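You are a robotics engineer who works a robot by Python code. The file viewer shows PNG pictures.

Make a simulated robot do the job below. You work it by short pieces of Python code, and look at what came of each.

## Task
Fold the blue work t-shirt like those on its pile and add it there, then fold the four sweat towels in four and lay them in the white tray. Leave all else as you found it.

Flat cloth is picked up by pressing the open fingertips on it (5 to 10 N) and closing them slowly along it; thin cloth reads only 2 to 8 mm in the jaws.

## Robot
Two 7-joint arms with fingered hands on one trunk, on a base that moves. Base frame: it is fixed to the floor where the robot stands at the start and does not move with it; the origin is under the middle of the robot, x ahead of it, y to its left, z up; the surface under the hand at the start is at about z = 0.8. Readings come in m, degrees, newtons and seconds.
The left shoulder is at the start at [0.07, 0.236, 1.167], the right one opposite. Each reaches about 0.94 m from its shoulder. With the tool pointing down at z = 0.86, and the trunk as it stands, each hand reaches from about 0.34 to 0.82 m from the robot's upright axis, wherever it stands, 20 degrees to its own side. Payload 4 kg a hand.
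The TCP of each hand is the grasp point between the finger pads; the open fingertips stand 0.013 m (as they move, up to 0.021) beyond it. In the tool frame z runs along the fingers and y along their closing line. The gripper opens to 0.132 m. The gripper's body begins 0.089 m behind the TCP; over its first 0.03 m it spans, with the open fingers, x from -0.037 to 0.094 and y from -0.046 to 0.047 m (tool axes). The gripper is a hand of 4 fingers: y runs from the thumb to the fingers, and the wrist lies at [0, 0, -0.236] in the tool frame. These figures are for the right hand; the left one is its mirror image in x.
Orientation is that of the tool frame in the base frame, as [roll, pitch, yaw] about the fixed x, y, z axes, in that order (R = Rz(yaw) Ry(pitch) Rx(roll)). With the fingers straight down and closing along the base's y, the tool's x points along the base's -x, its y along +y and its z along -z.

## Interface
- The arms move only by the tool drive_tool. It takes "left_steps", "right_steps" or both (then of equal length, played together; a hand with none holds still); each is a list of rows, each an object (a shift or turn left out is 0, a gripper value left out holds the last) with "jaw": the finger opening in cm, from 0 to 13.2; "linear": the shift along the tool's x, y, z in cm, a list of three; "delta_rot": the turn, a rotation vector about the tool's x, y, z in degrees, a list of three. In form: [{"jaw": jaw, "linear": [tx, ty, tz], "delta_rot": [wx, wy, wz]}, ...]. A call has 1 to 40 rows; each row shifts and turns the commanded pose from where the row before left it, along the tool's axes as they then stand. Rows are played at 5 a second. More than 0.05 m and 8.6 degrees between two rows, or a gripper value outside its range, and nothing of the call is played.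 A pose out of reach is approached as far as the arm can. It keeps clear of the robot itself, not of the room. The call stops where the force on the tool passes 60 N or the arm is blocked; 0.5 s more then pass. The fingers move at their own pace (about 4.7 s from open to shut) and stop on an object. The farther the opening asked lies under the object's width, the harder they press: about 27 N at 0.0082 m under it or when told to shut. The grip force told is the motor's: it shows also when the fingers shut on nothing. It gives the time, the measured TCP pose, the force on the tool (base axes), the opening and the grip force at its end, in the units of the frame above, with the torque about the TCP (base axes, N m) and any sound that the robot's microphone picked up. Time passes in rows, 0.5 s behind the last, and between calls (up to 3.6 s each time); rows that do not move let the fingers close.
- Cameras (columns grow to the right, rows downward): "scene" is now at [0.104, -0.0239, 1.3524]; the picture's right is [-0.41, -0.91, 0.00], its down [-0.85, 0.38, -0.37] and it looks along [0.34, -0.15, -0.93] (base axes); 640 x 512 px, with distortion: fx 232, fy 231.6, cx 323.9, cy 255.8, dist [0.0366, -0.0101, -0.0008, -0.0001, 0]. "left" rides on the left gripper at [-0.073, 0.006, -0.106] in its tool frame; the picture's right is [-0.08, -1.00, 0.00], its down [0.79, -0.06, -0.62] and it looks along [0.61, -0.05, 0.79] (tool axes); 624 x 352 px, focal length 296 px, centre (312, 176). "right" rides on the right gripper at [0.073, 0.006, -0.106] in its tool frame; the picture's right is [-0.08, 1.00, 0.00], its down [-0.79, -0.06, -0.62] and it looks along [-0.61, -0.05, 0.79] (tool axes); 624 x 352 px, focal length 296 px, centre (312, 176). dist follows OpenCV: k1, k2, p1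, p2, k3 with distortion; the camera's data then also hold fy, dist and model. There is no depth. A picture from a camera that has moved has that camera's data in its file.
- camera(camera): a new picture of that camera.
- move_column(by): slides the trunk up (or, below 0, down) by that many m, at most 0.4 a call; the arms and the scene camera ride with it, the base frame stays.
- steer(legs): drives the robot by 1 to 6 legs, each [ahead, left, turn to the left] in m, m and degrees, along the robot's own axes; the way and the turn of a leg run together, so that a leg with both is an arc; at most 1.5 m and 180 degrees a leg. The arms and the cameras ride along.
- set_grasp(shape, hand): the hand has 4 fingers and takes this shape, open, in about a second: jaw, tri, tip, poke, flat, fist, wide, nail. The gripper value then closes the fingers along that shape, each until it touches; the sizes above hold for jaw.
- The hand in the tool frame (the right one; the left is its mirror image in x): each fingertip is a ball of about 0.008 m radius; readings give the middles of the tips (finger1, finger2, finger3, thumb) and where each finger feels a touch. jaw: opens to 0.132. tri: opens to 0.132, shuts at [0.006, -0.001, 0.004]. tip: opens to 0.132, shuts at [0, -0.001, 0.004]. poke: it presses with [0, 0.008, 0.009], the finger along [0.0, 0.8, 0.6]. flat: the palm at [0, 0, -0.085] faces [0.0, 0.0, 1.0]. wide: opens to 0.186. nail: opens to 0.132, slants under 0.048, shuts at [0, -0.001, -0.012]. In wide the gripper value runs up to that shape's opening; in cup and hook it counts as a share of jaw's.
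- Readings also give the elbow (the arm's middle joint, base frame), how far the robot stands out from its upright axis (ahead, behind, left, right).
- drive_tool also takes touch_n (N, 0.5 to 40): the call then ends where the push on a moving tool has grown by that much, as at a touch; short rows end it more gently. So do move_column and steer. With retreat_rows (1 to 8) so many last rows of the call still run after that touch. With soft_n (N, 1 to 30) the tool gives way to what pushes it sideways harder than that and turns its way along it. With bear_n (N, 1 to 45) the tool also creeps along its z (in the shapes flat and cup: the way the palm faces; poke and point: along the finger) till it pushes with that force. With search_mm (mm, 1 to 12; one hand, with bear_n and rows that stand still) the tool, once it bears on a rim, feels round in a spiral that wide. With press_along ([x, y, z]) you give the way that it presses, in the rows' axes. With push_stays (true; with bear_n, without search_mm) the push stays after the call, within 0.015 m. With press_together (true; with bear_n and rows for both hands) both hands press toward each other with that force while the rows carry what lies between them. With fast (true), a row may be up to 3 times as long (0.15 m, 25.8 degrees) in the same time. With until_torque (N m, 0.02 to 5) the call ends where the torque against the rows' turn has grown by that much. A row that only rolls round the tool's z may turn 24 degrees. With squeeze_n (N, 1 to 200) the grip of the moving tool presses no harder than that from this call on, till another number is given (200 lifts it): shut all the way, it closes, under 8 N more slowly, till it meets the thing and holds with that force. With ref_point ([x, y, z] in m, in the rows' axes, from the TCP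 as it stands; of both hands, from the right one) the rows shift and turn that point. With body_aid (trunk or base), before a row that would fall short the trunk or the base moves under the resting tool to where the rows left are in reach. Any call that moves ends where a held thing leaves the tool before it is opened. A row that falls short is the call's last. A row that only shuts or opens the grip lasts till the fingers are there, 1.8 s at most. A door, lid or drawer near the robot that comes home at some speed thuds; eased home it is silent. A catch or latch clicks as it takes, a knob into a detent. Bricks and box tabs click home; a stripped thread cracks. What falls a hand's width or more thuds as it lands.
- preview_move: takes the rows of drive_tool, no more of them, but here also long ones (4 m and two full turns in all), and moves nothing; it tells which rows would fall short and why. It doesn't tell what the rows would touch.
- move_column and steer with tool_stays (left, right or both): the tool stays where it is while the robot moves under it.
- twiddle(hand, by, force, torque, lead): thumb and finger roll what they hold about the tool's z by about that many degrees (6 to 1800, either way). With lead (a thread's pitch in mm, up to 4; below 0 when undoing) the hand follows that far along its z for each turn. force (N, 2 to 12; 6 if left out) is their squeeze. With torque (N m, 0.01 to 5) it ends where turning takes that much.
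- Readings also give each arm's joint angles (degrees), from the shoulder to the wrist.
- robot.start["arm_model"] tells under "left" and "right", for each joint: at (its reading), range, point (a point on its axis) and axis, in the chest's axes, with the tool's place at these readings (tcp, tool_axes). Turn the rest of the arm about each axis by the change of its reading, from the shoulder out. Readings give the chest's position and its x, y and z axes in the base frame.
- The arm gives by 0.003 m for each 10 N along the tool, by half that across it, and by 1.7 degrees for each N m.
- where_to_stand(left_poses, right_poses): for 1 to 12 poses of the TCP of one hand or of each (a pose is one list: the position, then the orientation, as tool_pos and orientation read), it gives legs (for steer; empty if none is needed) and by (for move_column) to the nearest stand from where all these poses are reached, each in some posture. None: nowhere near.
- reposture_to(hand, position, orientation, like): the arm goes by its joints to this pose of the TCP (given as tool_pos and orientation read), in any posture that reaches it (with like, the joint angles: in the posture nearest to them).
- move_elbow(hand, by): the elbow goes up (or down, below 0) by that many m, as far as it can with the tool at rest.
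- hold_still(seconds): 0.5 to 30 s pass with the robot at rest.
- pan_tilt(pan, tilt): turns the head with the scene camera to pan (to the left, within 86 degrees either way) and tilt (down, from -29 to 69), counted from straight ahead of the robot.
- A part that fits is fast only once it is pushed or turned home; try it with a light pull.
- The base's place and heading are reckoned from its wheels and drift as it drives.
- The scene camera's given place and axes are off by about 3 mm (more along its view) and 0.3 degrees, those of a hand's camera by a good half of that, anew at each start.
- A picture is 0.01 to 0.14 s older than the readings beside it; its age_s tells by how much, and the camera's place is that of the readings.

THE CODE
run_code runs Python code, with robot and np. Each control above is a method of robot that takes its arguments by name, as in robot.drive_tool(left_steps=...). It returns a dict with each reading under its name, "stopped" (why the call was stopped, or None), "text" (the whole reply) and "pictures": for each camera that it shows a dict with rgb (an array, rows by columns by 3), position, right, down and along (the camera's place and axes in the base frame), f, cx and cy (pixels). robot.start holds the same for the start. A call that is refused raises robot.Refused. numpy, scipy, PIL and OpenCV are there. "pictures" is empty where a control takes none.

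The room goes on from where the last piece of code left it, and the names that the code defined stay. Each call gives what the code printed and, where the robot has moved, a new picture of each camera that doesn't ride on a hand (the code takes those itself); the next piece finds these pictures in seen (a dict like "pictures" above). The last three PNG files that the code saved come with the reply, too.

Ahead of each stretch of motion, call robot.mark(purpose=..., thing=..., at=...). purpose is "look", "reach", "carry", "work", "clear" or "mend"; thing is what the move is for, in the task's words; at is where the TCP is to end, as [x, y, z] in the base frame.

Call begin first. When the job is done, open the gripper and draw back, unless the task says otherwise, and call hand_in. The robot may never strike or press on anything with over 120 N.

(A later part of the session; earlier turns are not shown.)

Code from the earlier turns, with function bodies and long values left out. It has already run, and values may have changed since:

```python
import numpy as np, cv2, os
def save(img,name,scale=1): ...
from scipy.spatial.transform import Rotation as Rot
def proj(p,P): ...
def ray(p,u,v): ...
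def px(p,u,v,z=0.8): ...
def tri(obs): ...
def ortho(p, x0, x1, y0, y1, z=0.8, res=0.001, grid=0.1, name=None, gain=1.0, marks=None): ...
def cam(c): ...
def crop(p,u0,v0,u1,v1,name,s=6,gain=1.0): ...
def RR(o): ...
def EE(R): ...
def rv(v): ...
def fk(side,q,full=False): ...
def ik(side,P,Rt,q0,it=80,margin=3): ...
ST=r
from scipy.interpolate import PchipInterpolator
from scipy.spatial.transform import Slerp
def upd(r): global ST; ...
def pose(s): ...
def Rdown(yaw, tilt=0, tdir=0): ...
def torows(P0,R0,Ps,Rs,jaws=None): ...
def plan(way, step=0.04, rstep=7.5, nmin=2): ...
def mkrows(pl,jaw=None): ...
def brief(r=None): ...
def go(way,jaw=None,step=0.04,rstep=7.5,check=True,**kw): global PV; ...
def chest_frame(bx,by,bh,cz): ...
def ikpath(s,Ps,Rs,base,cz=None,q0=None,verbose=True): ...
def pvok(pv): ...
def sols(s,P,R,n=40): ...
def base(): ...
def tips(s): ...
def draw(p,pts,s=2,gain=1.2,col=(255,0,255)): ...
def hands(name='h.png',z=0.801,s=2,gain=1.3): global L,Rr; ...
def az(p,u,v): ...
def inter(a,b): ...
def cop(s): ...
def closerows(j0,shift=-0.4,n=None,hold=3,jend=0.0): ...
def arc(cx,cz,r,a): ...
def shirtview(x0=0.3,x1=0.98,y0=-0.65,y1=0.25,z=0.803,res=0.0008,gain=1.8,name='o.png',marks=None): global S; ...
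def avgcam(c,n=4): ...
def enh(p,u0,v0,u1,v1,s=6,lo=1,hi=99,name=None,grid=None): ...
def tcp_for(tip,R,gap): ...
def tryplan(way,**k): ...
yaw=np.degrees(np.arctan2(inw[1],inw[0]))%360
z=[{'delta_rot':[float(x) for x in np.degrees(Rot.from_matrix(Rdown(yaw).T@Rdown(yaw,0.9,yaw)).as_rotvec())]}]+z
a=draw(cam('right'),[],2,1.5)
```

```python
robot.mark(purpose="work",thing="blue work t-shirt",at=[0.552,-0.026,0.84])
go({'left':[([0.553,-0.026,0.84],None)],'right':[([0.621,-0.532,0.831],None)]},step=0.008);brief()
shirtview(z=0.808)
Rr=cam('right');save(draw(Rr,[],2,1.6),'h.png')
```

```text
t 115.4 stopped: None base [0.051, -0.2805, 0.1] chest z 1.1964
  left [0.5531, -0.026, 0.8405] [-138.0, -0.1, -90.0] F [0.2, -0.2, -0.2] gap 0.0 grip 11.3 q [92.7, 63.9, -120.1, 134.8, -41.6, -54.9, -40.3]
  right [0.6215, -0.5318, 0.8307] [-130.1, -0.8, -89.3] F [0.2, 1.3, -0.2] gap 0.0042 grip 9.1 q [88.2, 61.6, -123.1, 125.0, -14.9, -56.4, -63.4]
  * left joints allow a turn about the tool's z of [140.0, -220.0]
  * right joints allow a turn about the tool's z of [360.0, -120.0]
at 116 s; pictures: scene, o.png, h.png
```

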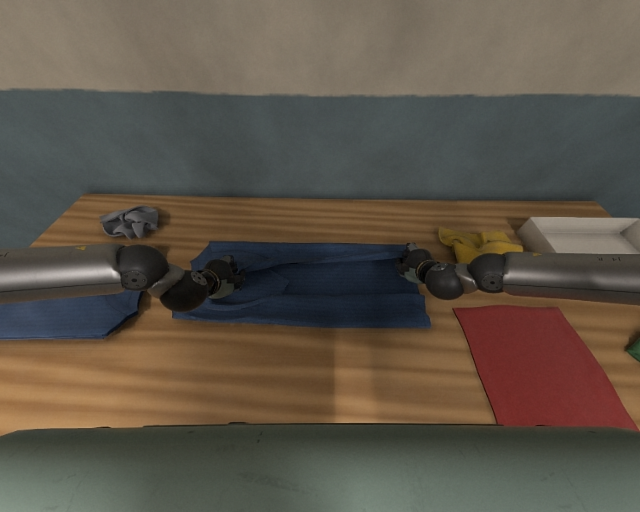

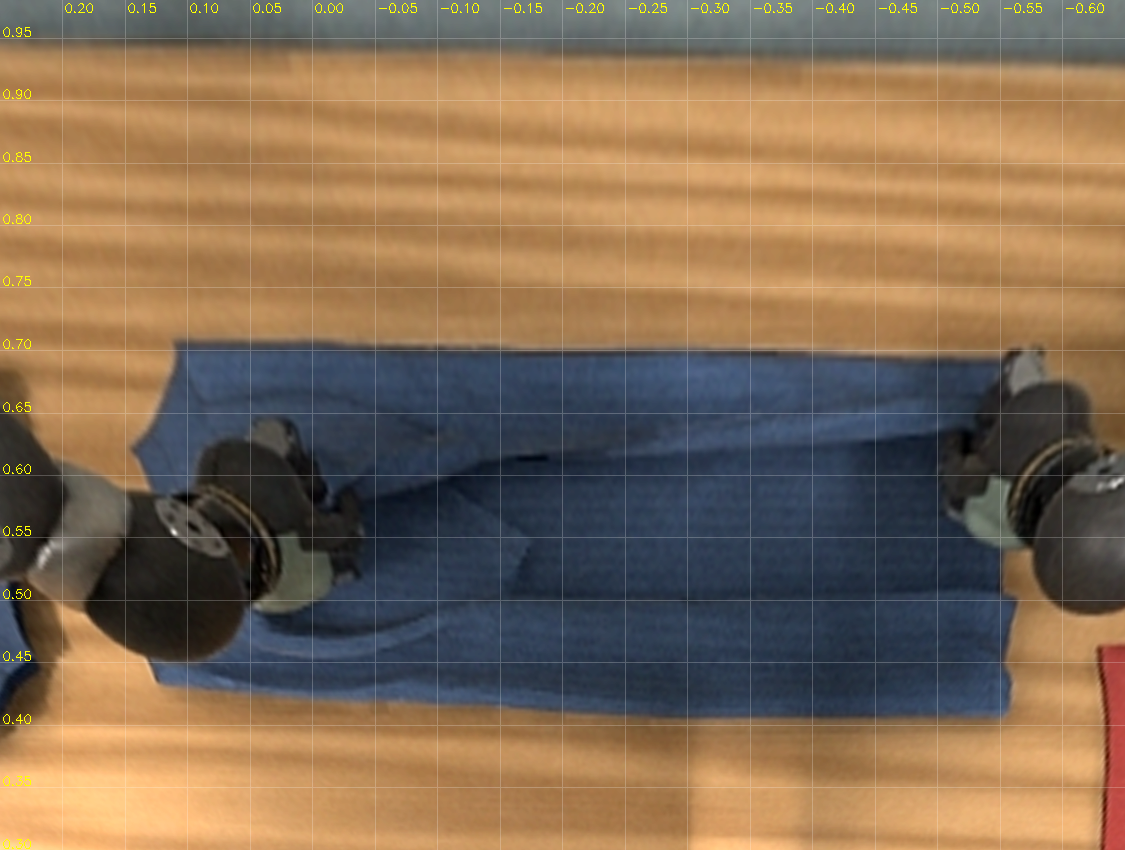

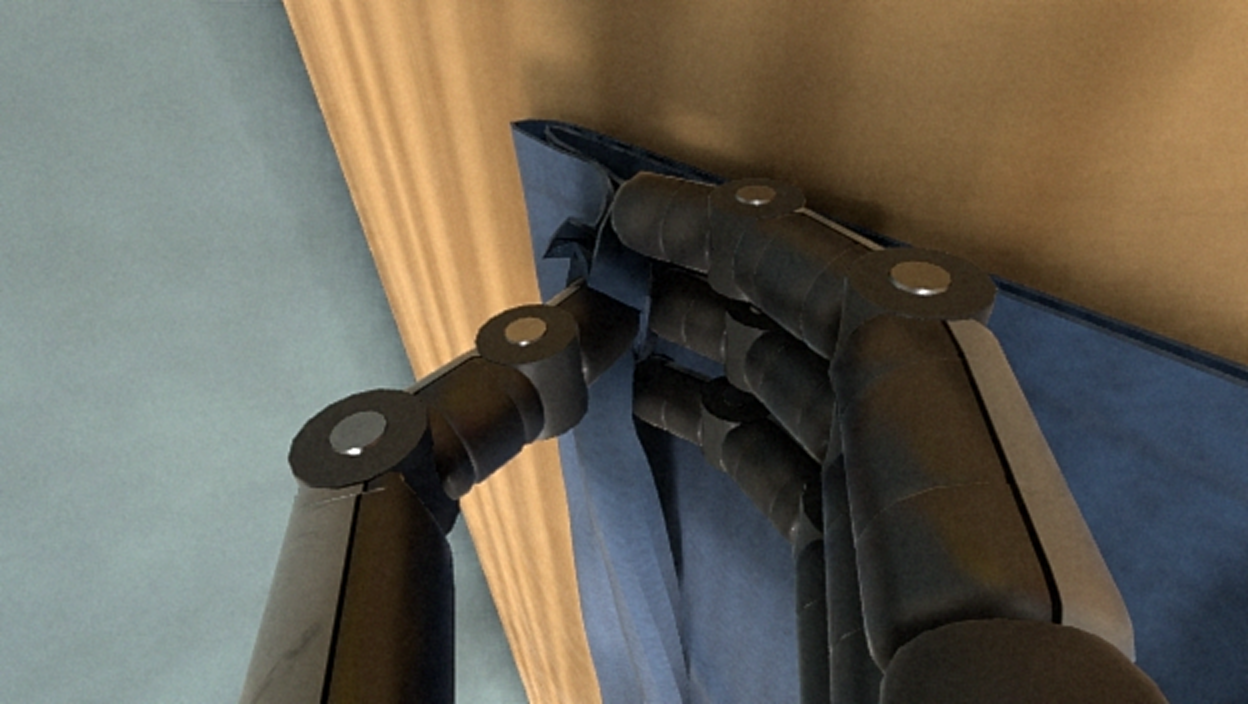

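```python
def tipplan(s,keys,which='thumb',sub=2):
    # keys: (tip xyz, gap cm, R)
    P0,R0=pose(s);g0=max(ST[s+'_finger_gap']*100,0)
    loc=lambda g: np.array([0,-(g/200+0.010),0.004]) if which=='thumb' else np.array([0,g/200+0.008,0.005])
    T=[P0+R0@loc(g0)]+[np.array(k[0],float) for k in keys];G=[g0]+[k[1] for k in keys];Rs=Rot.from_matrix(np.array([R0]+[k[2] for k in keys]))
    t=np.arange(len(T));ts=np.arange(1,len(keys)*sub+1)/sub
    Tp=PchipInterpolator(t,np.array(T))(ts);Gp=np.interp(ts,t,G);Rp=Slerp(t,Rs)(ts).as_matrix()
    Ps=[tp-R@loc(g) for tp,g,R in zip(Tp,Gp,Rp)]
    return torows(P0,R0,Ps,Rp,Gp)
print(tips('left')[3],tips('right')[3])
kl=[([0.560,-0.026,0.845],0.7,Rdown(180,40,0)),([0.558,-0.026,0.843],1.6,Rdown(180,30,0)),([0.553,-0.026,0.838],2.6,Rdown(180,18,0)),([0.543,-0.026,0.833],3.5,Rdown(180,6,0)),([0.522,-0.025,0.829],4.4,Rdown(180,-4,0)),([0.495,-0.024,0.827],5,Rdown(180,-8,0)),([0.468,-0.023,0.827],5,Rdown(180,-8,0))]
kr=[([0.630,-0.532,0.836],0.9,Rdown(181,46,0)),([0.630,-0.532,0.837],1.7,Rdown(181,34,0)),([0.629,-0.532,0.835],2.6,Rdown(181,21,0)),([0.626,-0.532,0.831],3.5,Rdown(181,8,0)),([0.618,-0.532,0.827],4.4,Rdown(181,-3,0)),([0.604,-0.532,0.825],5,Rdown(181,-8,0)),([0.59,-0.532,0.825],5,Rdown(181,-8,0))]
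rows=dict(left_steps=tipplan('left',kl),right_steps=tipplan('right',kr))
pv=robot.preview_move(**rows);print(pv['text'])
if pvok(pv):
    robot.mark(purpose="clear",thing="blue work t-shirt",at=[0.435,-0.023,0.835])
    upd(robot.drive_tool(**rows));brief()
    shirtview(z=0.808);hands(z=None,gain=1.6)
```

```text
[ 0.55868899 -0.02539545  0.84310916] [ 0.62601196 -0.53169389  0.83435116]
every row is in reach
left fingertips at the last pose, as now bent (base frame): [[0.431, 0.0, 0.833], [0.421, -0.023, 0.831], [0.431, -0.046, 0.833], [0.439, -0.023, 0.833]]
right fingertips at the last pose, as now bent (base frame): [[0.549, -0.555, 0.832], [0.544, -0.532, 0.83], [0.55, -0.509, 0.832], [0.562, -0.532, 0.832]]
t 119.2 stopped: None base [0.051, -0.2805, 0.1] chest z 1.1959
  left [0.4336, -0.0236, 0.8355] [171.9, 0.2, -89.8] F [0.2, 0.2, 0.1] gap 0.0484 grip 0.1 q [106.6, 51.1, -121.2, 125.2, -72.2, 5.9, -19.2]
  right [0.5562, -0.5328, 0.8337] [172.3, 0.3, -89.1] F [0.1, -0.6, -0.4] gap 0.0494 grip 0.0 q [102.2, 40.8, -117.5, 98.3, -73.6, 12.8, -35.1]
  * left joints allow a turn about the tool's z of [150.0, -190.0]
  * right joints allow a turn about the tool's z of [210.0, -140.0]
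at 119 s; pictures: scene, o.png, h.png
```

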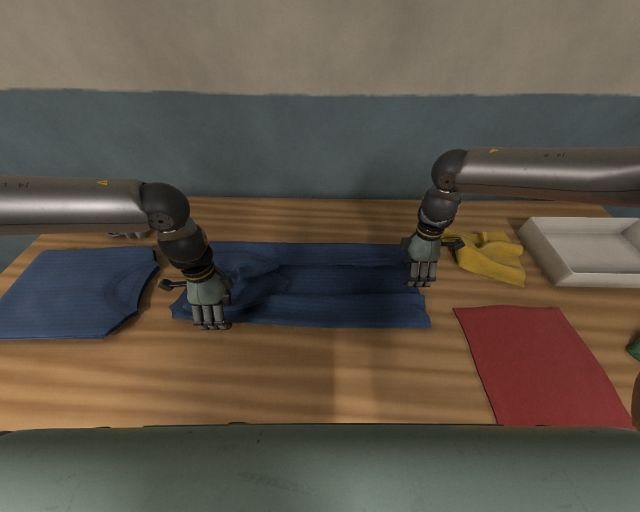

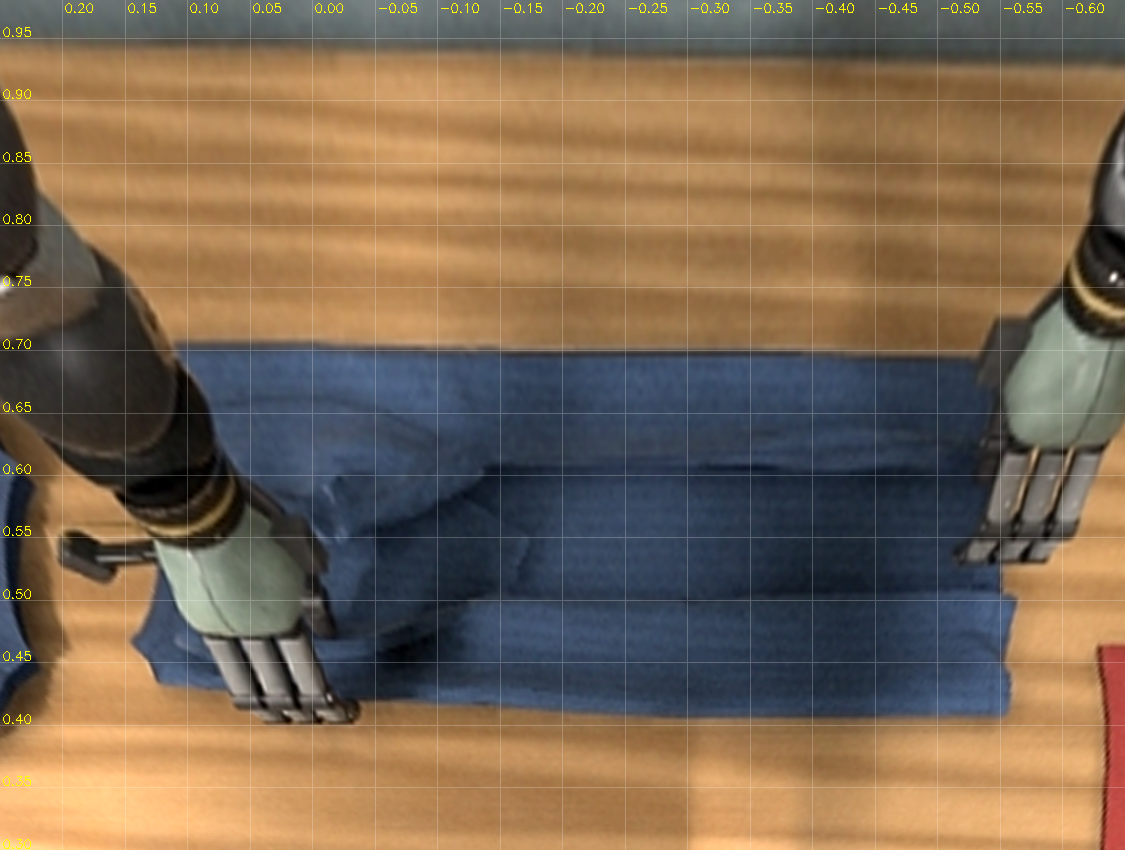

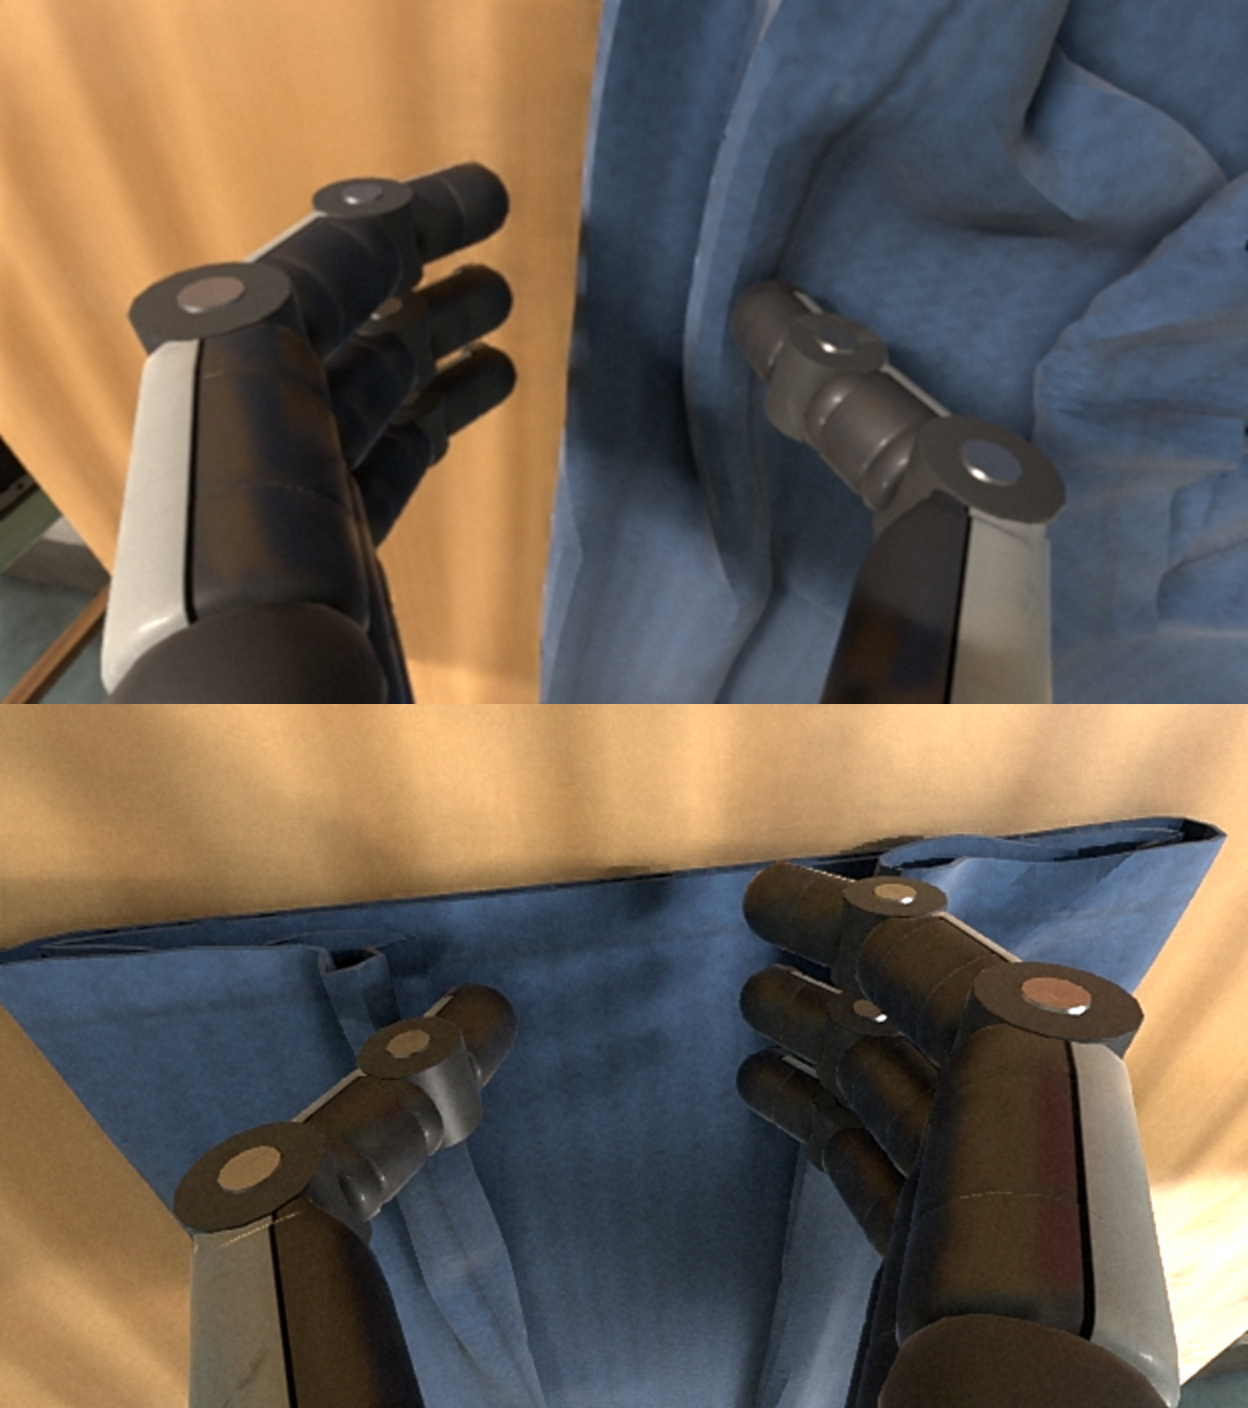

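```python
S=avgcam('scene');L=avgcam('left')
enh(S,215,235,310,305,12,hi=85,grid=10,name='c1.png')
enh(L,400,0,624,352,3,hi=95,grid=20,name='c2.png')
```

```text
at 119 s; pictures: c1.png, c2.png
```

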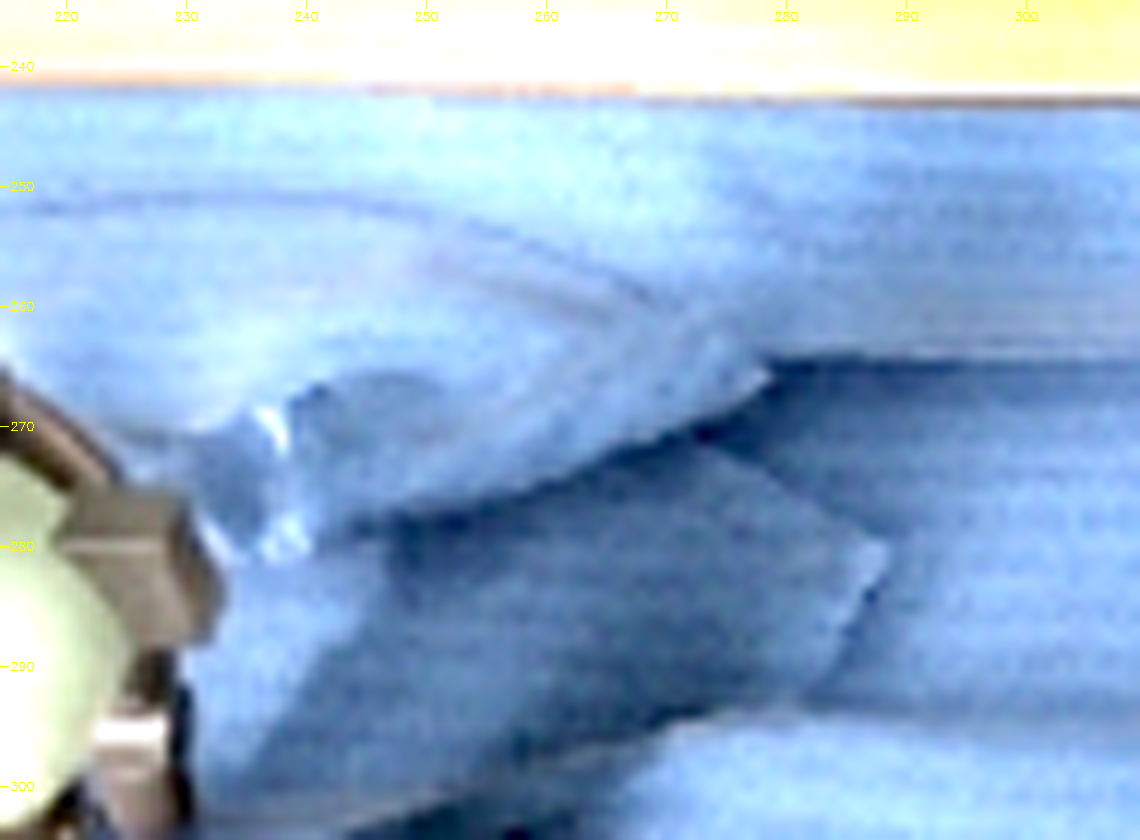

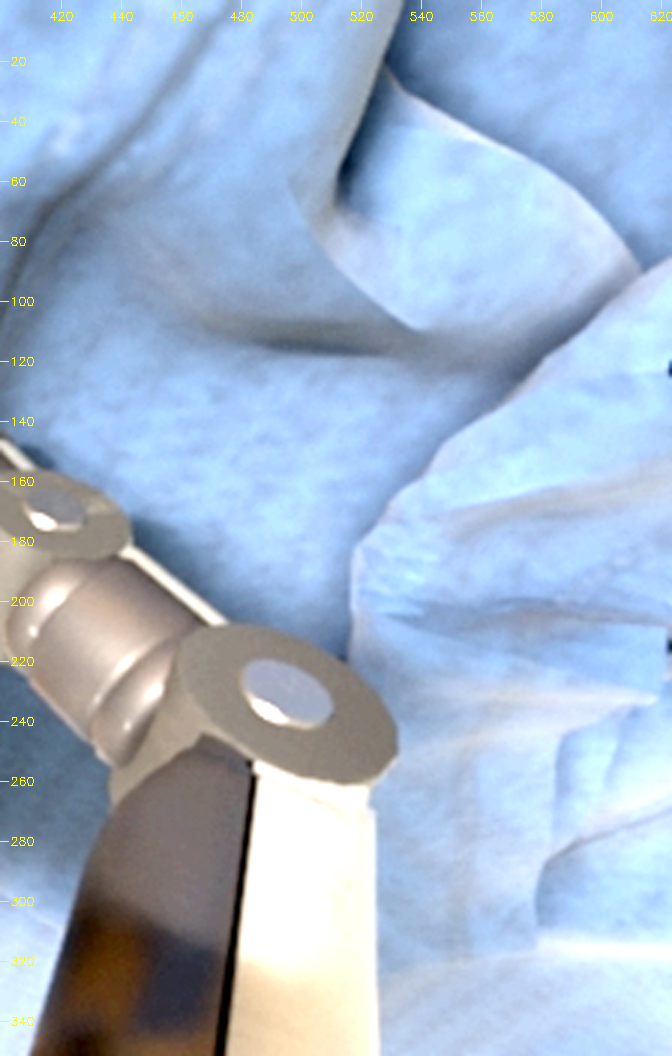

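```python
for by in (-0.28,-0.33,-0.38):
    print('hem',by,ikpath('left',[[0.45,-0.25,0.92],[0.455,-0.52,0.82]],[Rdown(230),Rdown(270)],(0.051,by,0),verbose=False),ikpath('right',[[0.648,-0.515,0.82]],[Rdown(270)],(0.051,by,0),verbose=False))
for by in (-0.1,-0.04,0.0):
    print('end',by,ikpath('left',[[0.47,0.09,0.85]],[Rdown(270)],(0.051,by,0),verbose=False),ikpath('right',[[0.66,0.09,0.85]],[Rdown(270)],(0.051,by,0),verbose=False))
for by in (0.45,0.55,0.62):
    print('pile',by,ikpath('left',[[0.43,0.57,0.87]],[Rdown(270,35,270)],(0.051,by,0),verbose=False),ikpath('right',[[0.63,0.57,0.87]],[Rdown(270,35,270)],(0.051,by,0),verbose=False))
for cz in (1.2,1.35,1.45):
    print('high',cz,ikpath('left',[[0.43,0.2,1.23]],[Rdown(270)],(0.051,0.2,0),cz=cz,verbose=False),ikpath('right',[[0.63,0.2,1.23]],[Rdown(270)],(0.051,0.2,0),cz=cz,verbose=False))
tryplan({'left':[([0.44,-0.06,0.90],Rdown(190)),([0.455,-0.35,0.92],Rdown(245)),([0.455,-0.52,0.86],Rdown(270)),([0.455,-0.52,0.815],Rdown(270))],'right':[([0.57,-0.533,0.89],Rdown(190)),([0.64,-0.52,0.90],Rdown(245)),([0.648,-0.515,0.86],Rdown(270)),([0.648,-0.515,0.815],Rdown(270))]})
```

```text
hem -0.28 (array([ 83.66499437, -20.        , -94.90774701,  71.25654045,
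       -81.        ,  -4.90353611,  90.93881743]), np.float64(0.032037916083677453)) (array([ 105.46167158,   28.13073522, -130.13051868,   83.97546623,
        -58.70599982,   16.88702488, -124.31333073]), np.float64(1.3683545820519338e-06))
hem -0.33 (array([  90.14940852,  -20.        , -102.28304173,   74.57749815,
        -78.14790037,    3.49528107,   94.90295315]), np.float64(9.657523419303336e-05)) (array([ 104.50143771,   22.67567027, -128.27961272,   83.20873766,
        -58.98625383,   17.03617113, -119.3209909 ]), np.float64(8.508383639203095e-06))
hem -0.38 (array([  94.93742836,  -12.26257215, -106.75251145,   87.7540829 ,
        -72.40455792,    5.61211777,  100.14673172]), np.float64(3.189293161090275e-05)) (array([ 103.5545288 ,   16.67763499, -126.7627092 ,   81.08144258,
        -59.27691227,   17.77324547, -114.98575348]), np.float64(3.4641100388313546e-06))
end -0.1 (array([ 1.02933571e+02,  4.27850965e+01, -1.12759820e+02,  1.24906429e+02,
       -7.32902314e+01,  3.85981857e-02,  8.02119941e+01]), np.float64(7.799878810452829e-05)) (array([  90.1958476 ,  -20.        , -103.1772122 ,   38.65241421,
        -79.35014635,   11.7369702 , -119.99284562]), np.float64(0.064328410170881))
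end -0.04 (array([ 101.061763  ,   32.69191584, -109.89600784,  122.27815766,
        -73.40777519,    0.68629682,   88.03880673]), np.float64(3.72085911415291e-06)) (array([  98.90454676,  -20.        , -125.14259792,   46.25142169,
        -66.23347805,   32.91781933, -109.4742065 ]), np.float64(0.029738475186776202))
end 0.0 (array([  99.96146472,   26.03923369, -108.11735744,  119.41047398,
        -73.74265472,    1.26496044,   92.10457262]), np.float64(0.00011614394485363933)) (array([ 100.56163559,  -19.24865966, -129.47570622,   46.76145464,
        -62.74573329,   35.98117466, -108.63533382]), np.float64(3.3864307423320626e-05))
pile 0.45 (array([  93.06950741,   65.80204693, -108.64827975,  132.9818536 ,
        -45.76427224,    5.31760962,   64.63117685]), np.float64(3.720119703583719e-05)) (array([ 114.19164685,  -20.        , -144.        ,   66.90846143,
        -52.19108771,   44.84359863,  -93.94992193]), np.float64(0.15801314038865313))
pile 0.55 (array([  88.63911234,   47.96314571, -103.54303657,  131.37782001,
        -44.83584676,   -4.10915299,   78.11581435]), np.float64(0.00014654665088848767)) (array([ 105.15384651,  -20.        , -144.        ,   53.01787876,
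        -81.        ,   40.88201228, -118.95542654]), np.float64(0.11108125687301652))
pile 0.62 (array([  86.58216627,   35.03292697, -100.55201995,  126.87743192,
        -46.1885044 ,   -8.66316576,   85.5670884 ]), np.float64(1.6345934292600673e-05)) (array([ 105.42675607,  -20.        , -144.        ,   57.5277171 ,
        -81.        ,   35.63252784, -115.60276557]), np.float64(0.048298314825694924))
high 1.2 (array([ 151.40712045,   10.86730481, -101.85092221,   99.55630174,
        -81.        ,   59.51431148,   86.95602475]), np.float64(4.565587079517442e-05)) (array([ 144.57779194,  -15.40895823, -144.        ,   54.67466445,
        -73.17448795,   80.49974005, -125.37507069]), np.float64(0.007946257905492788))
high 1.35 (array([125.57442021,  14.53089191, -91.2529773 , 115.78353903,
       -81.        ,  34.36111136, 103.62953305]), np.float64(1.3008760748199626e-05)) (array([ 125.24811411,   -0.81701854, -116.02505695,   68.48836705,
        -80.00285849,   42.2377488 , -115.23787946]), np.float64(3.527427449732348e-05))
high 1.45 (array([113.69820518,  13.29229736, -96.10380261, 120.02846433,
       -77.71801801,  19.73907418, 107.61358565]), np.float64(4.576144915496214e-06)) (array([ 116.10118228,    1.88852715, -116.50976199,   75.46978467,
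        -71.85557831,   31.62602559, -107.48617618]), np.float64(3.449605047112603e-05))
17 [('left hand would fall short', 'row 15 (row 15: joint 2, 5 at its end (1 is at the shoulder); short by 0.029 m and 5.0 degrees; no clear posture reaches the last pose from here; it does with the base 0.0 m ahead and -0.1 to the left; it does with the tool turned by [-11.0, -11.0, 0.0] degrees about the base axes; with body_aid the robot looks for a place from which the rows are in reach)')]
at 119 s; pictures: scene
```

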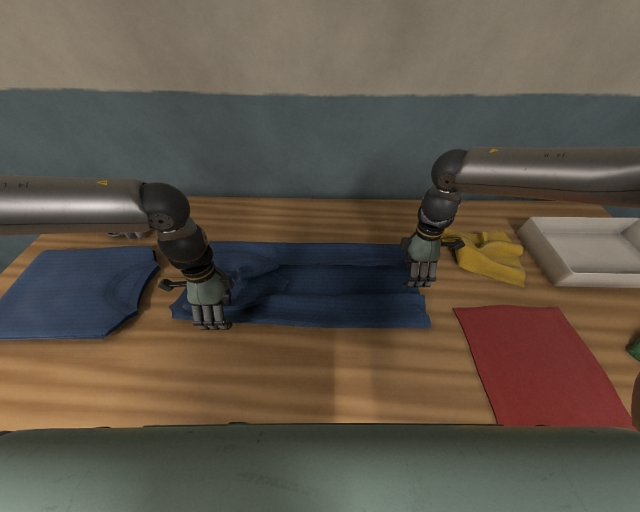

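```python
robot.mark(purpose="reach",thing="blue work t-shirt",at=[0.457,-0.515,0.82])
go({'left':[([0.437,-0.05,0.885],Rdown(188,5,180)),([0.45,-0.25,0.905],Rdown(235)),([0.457,-0.405,0.875],Rdown(270))],
    'right':[([0.565,-0.533,0.875],Rdown(190,5,180)),([0.62,-0.522,0.885],Rdown(235)),([0.648,-0.515,0.875],Rdown(270))]},jaw=4.5)
upd(robot.steer(legs=[[0.0,-0.11,0.0]],tool_stays='right'));brief()
hands(z=0.808,gain=1.6);shirtview(z=0.808)
```

```text
t 126.2 stopped: None base [0.0535, -0.3917, 0.2] chest z 1.1972
  left [0.4573, -0.5176, 0.8753] [-180.0, -0.1, -0.2] F [0.1, 0.3, 0.0] gap 0.045 grip 0.1 q [104.0, -9.7, -105.5, 94.1, -71.2, 12.3, 103.7]
  right [0.6476, -0.516, 0.8744] [179.9, 0.5, -0.1] F [-0.1, 0.1, 0.1] gap 0.0448 grip 0.0 q [107.4, 17.7, -121.6, 82.8, -66.3, 19.9, -115.3]
at 126 s; pictures: scene, h.png, o.png
```

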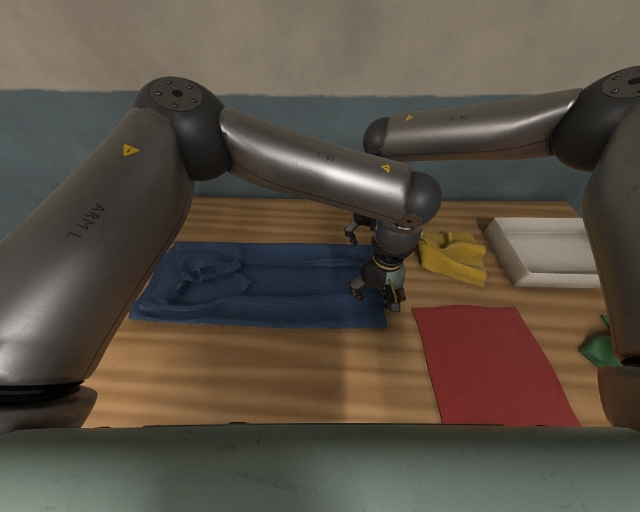

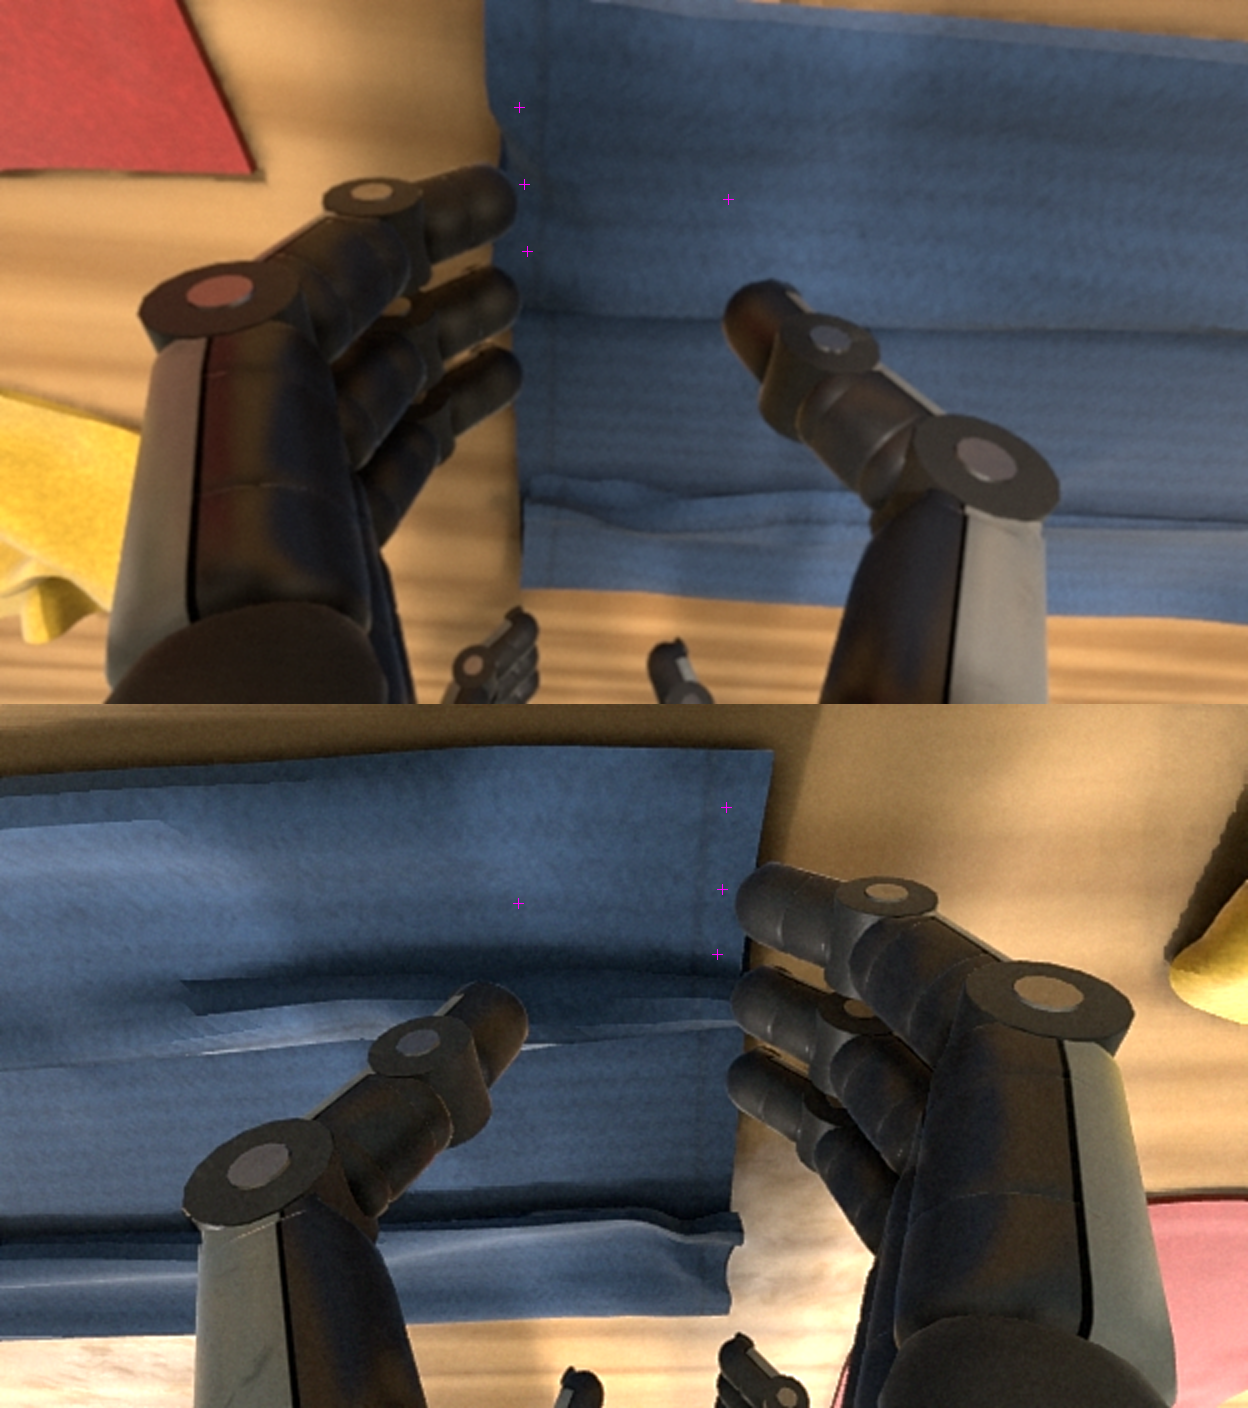

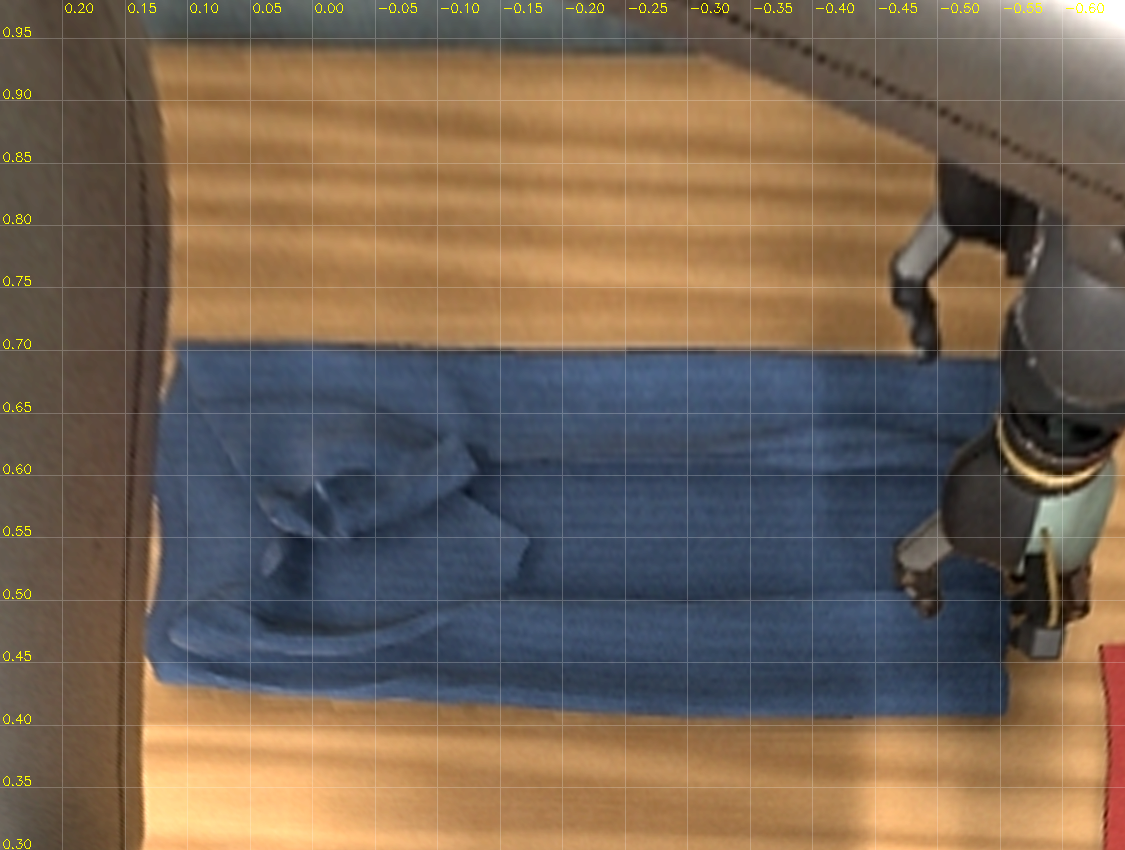

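```python
robot.mark(purpose="reach",thing="blue work t-shirt",at=[0.457,-0.511,0.816])
go({'left':[([0.457,-0.511,0.821],Rdown(270))],'right':[([0.648,-0.511,0.824],Rdown(270))]},jaw=5.0,step=0.018)
z=[{'linear':[0,0,0]}]*5
upd(robot.drive_tool(left_steps=z,right_steps=z,bear_n=7));brief();print(cop('left'),cop('right'))
robot.mark(purpose="work",thing="blue work t-shirt",at=[0.457,-0.465,0.875])
z=closerows(5.0,-0.38)
upd(robot.drive_tool(left_steps=z,right_steps=z,bear_n=7,squeeze_n=12));brief()
hands('h0.png',z=None,gain=1.6,s=1)
go({'left':[([0.457,-0.487,0.84],None),([0.457,-0.465,0.875],None)],'right':[([0.648,-0.487,0.843],None),([0.648,-0.465,0.878],None)]},step=0.018);brief()
hands(z=None,gain=1.6)
```

```text
t 129.2 stopped: None base [0.0535, -0.3915, 0.2] chest z 1.1971
  left [0.4566, -0.511, 0.8154] [179.7, -0.2, -0.1] F [0.6, 0.3, 6.9] gap 0.0496 grip 0.0 q [97.7, -10.0, -110.5, 92.6, -67.6, 6.3, 102.3]
  right [0.6483, -0.511, 0.8195] [179.7, 0.0, -0.1] F [-0.6, 0.1, 6.7] gap 0.05 grip 0.1 q [101.6, 15.9, -123.2, 80.0, -62.5, 15.8, -115.2]
  * left_mean force [0.4, 0.33, 3.58]
  * right_mean force [-0.22, -0.15, 4.21]
  * left joints allow a turn about the tool's z of [160.0, -70.0]
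  * right joints allow a turn about the tool's z of [300.0, -70.0]
(array([-0.001,  0.025,  0.   ]), np.float64(6.9)) (array([-0.007,  0.03 ,  0.   ]), np.float64(6.7))
t 132.7 stopped: None base [0.0535, -0.3915, 0.2] chest z 1.197
  left [0.4571, -0.493, 0.8142] [179.7, -0.2, -0.2] F [-0.2, -1.9, 7.5] gap 0.0108 grip 12.0 q [97.6, -7.1, -110.7, 95.8, -67.5, 5.1, 102.3]
  right [0.648, -0.4923, 0.8189] [179.7, -0.1, 0.0] F [0.1, -2.1, 7.1] gap 0.011 grip 11.8 q [101.0, 13.6, -122.4, 78.7, -62.8, 15.9, -114.0]
  * left_mean force [-0.2, -1.96, 7.76]
  * right_mean force [0.2, -2.18, 7.12]
  * left joints allow a turn about the tool's z of [180.0, -70.0]
  * right joints allow a turn about the tool's z of [290.0, -70.0]
t 134.2 stopped: None base [0.0535, -0.3915, 0.2] chest z 1.1968
  left [0.4569, -0.4639, 0.8722] [180.0, -0.1, -0.2] F [-0.1, -0.1, -0.4] gap 0.01 grip 12.1 q [106.5, -1.8, -108.6, 104.2, -67.5, 11.2, 105.4]
  right [0.6482, -0.465, 0.874] [179.9, 0.1, 0.0] F [0.0, -0.1, -0.3] gap 0.0084 grip 12.0 q [105.9, 11.3, -119.3, 79.0, -67.2, 20.1, -112.2]
  * left joints allow a turn about the tool's z of [240.0, -70.0]
  * right joints allow a turn about the tool's z of [290.0, -70.0]
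at 134 s; pictures: scene, h0.png, h.png
```

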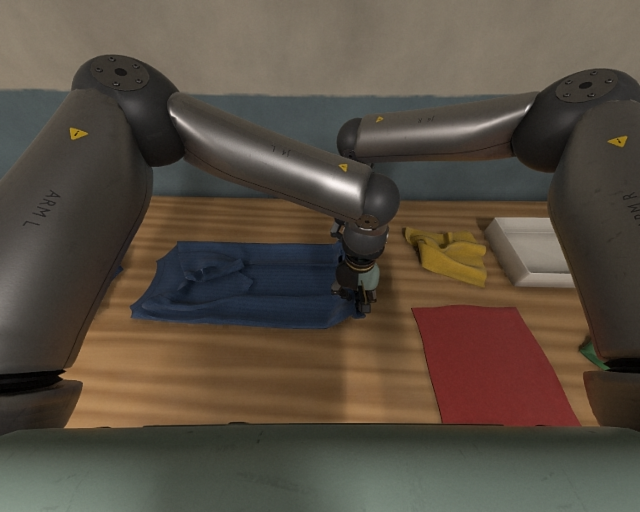

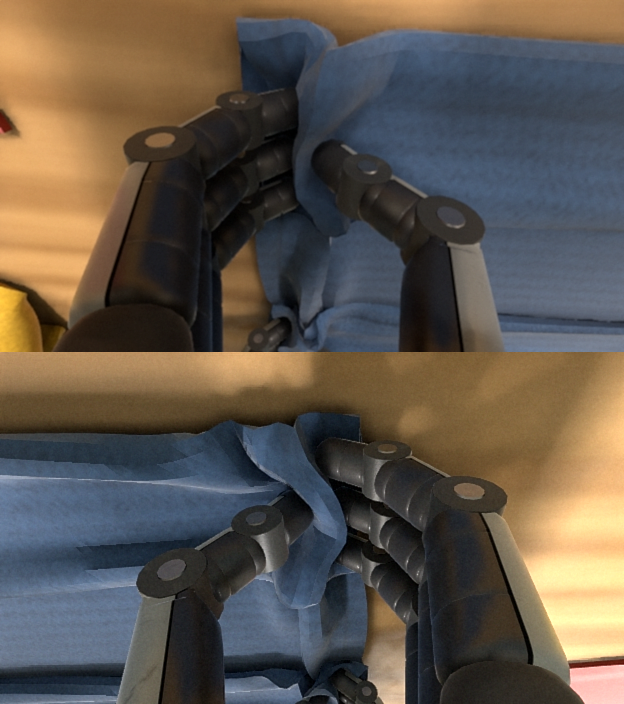

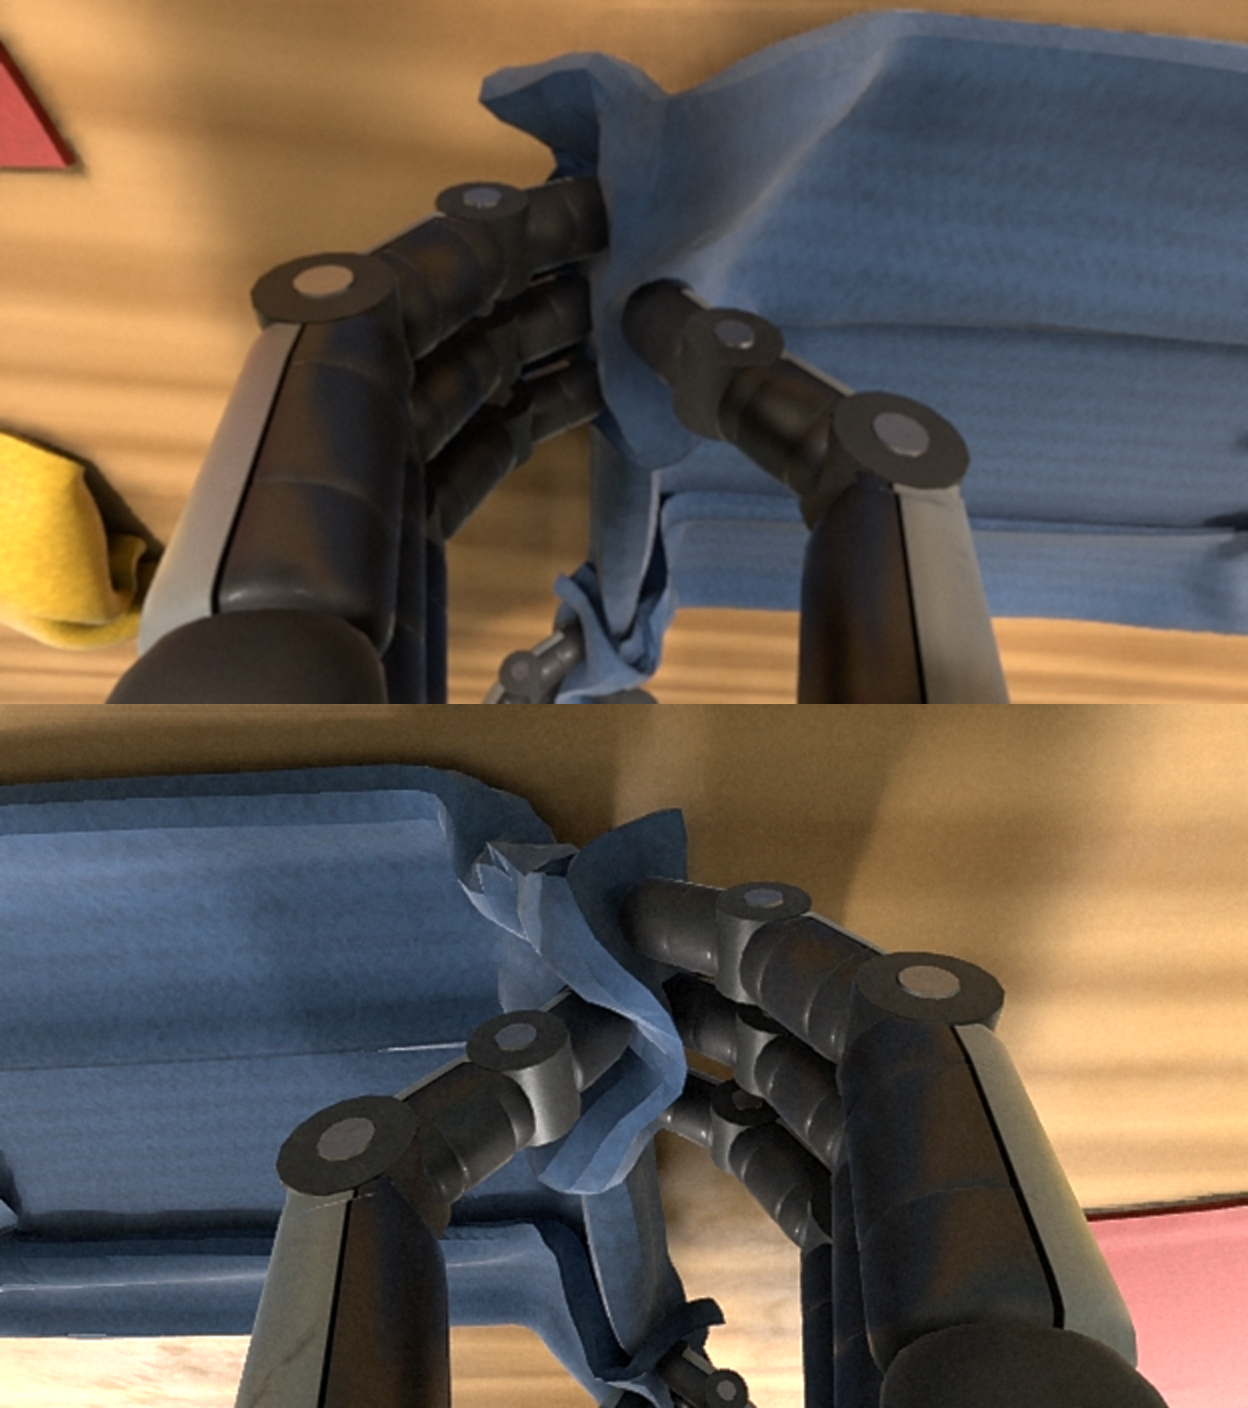

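```python
robot.mark(purpose="work",thing="blue work t-shirt",at=[0.472,0.06,0.86])
go({'left':[([0.459,-0.43,0.925],None),([0.461,-0.385,0.965],None)],'right':[([0.650,-0.43,0.927],None),([0.653,-0.385,0.967],None)]},step=0.03)
upd(robot.steer(legs=[[0.012,0.375,0.0]]));brief()
shirtview(z=0.812);hands(z=None,gain=1.6)
```

```text
t 139.0 stopped: None base [0.0686, -0.0115, -0.3] chest z 1.1969
  left [0.4732, -0.009, 0.9643] [180.0, -0.1, -0.6] F [0.4, 0.3, -0.1] gap 0.01 grip 12.7 q [119.2, 12.6, -106.0, 116.7, -68.9, 21.1, 103.8]
  right [0.6649, -0.0102, 0.9673] [179.9, 0.1, -0.4] F [-0.4, -0.1, 0.0] gap 0.0084 grip 12.3 q [114.8, -1.4, -119.2, 68.9, -71.1, 33.6, -110.5]
at 140 s; pictures: scene, o.png, h.png
```

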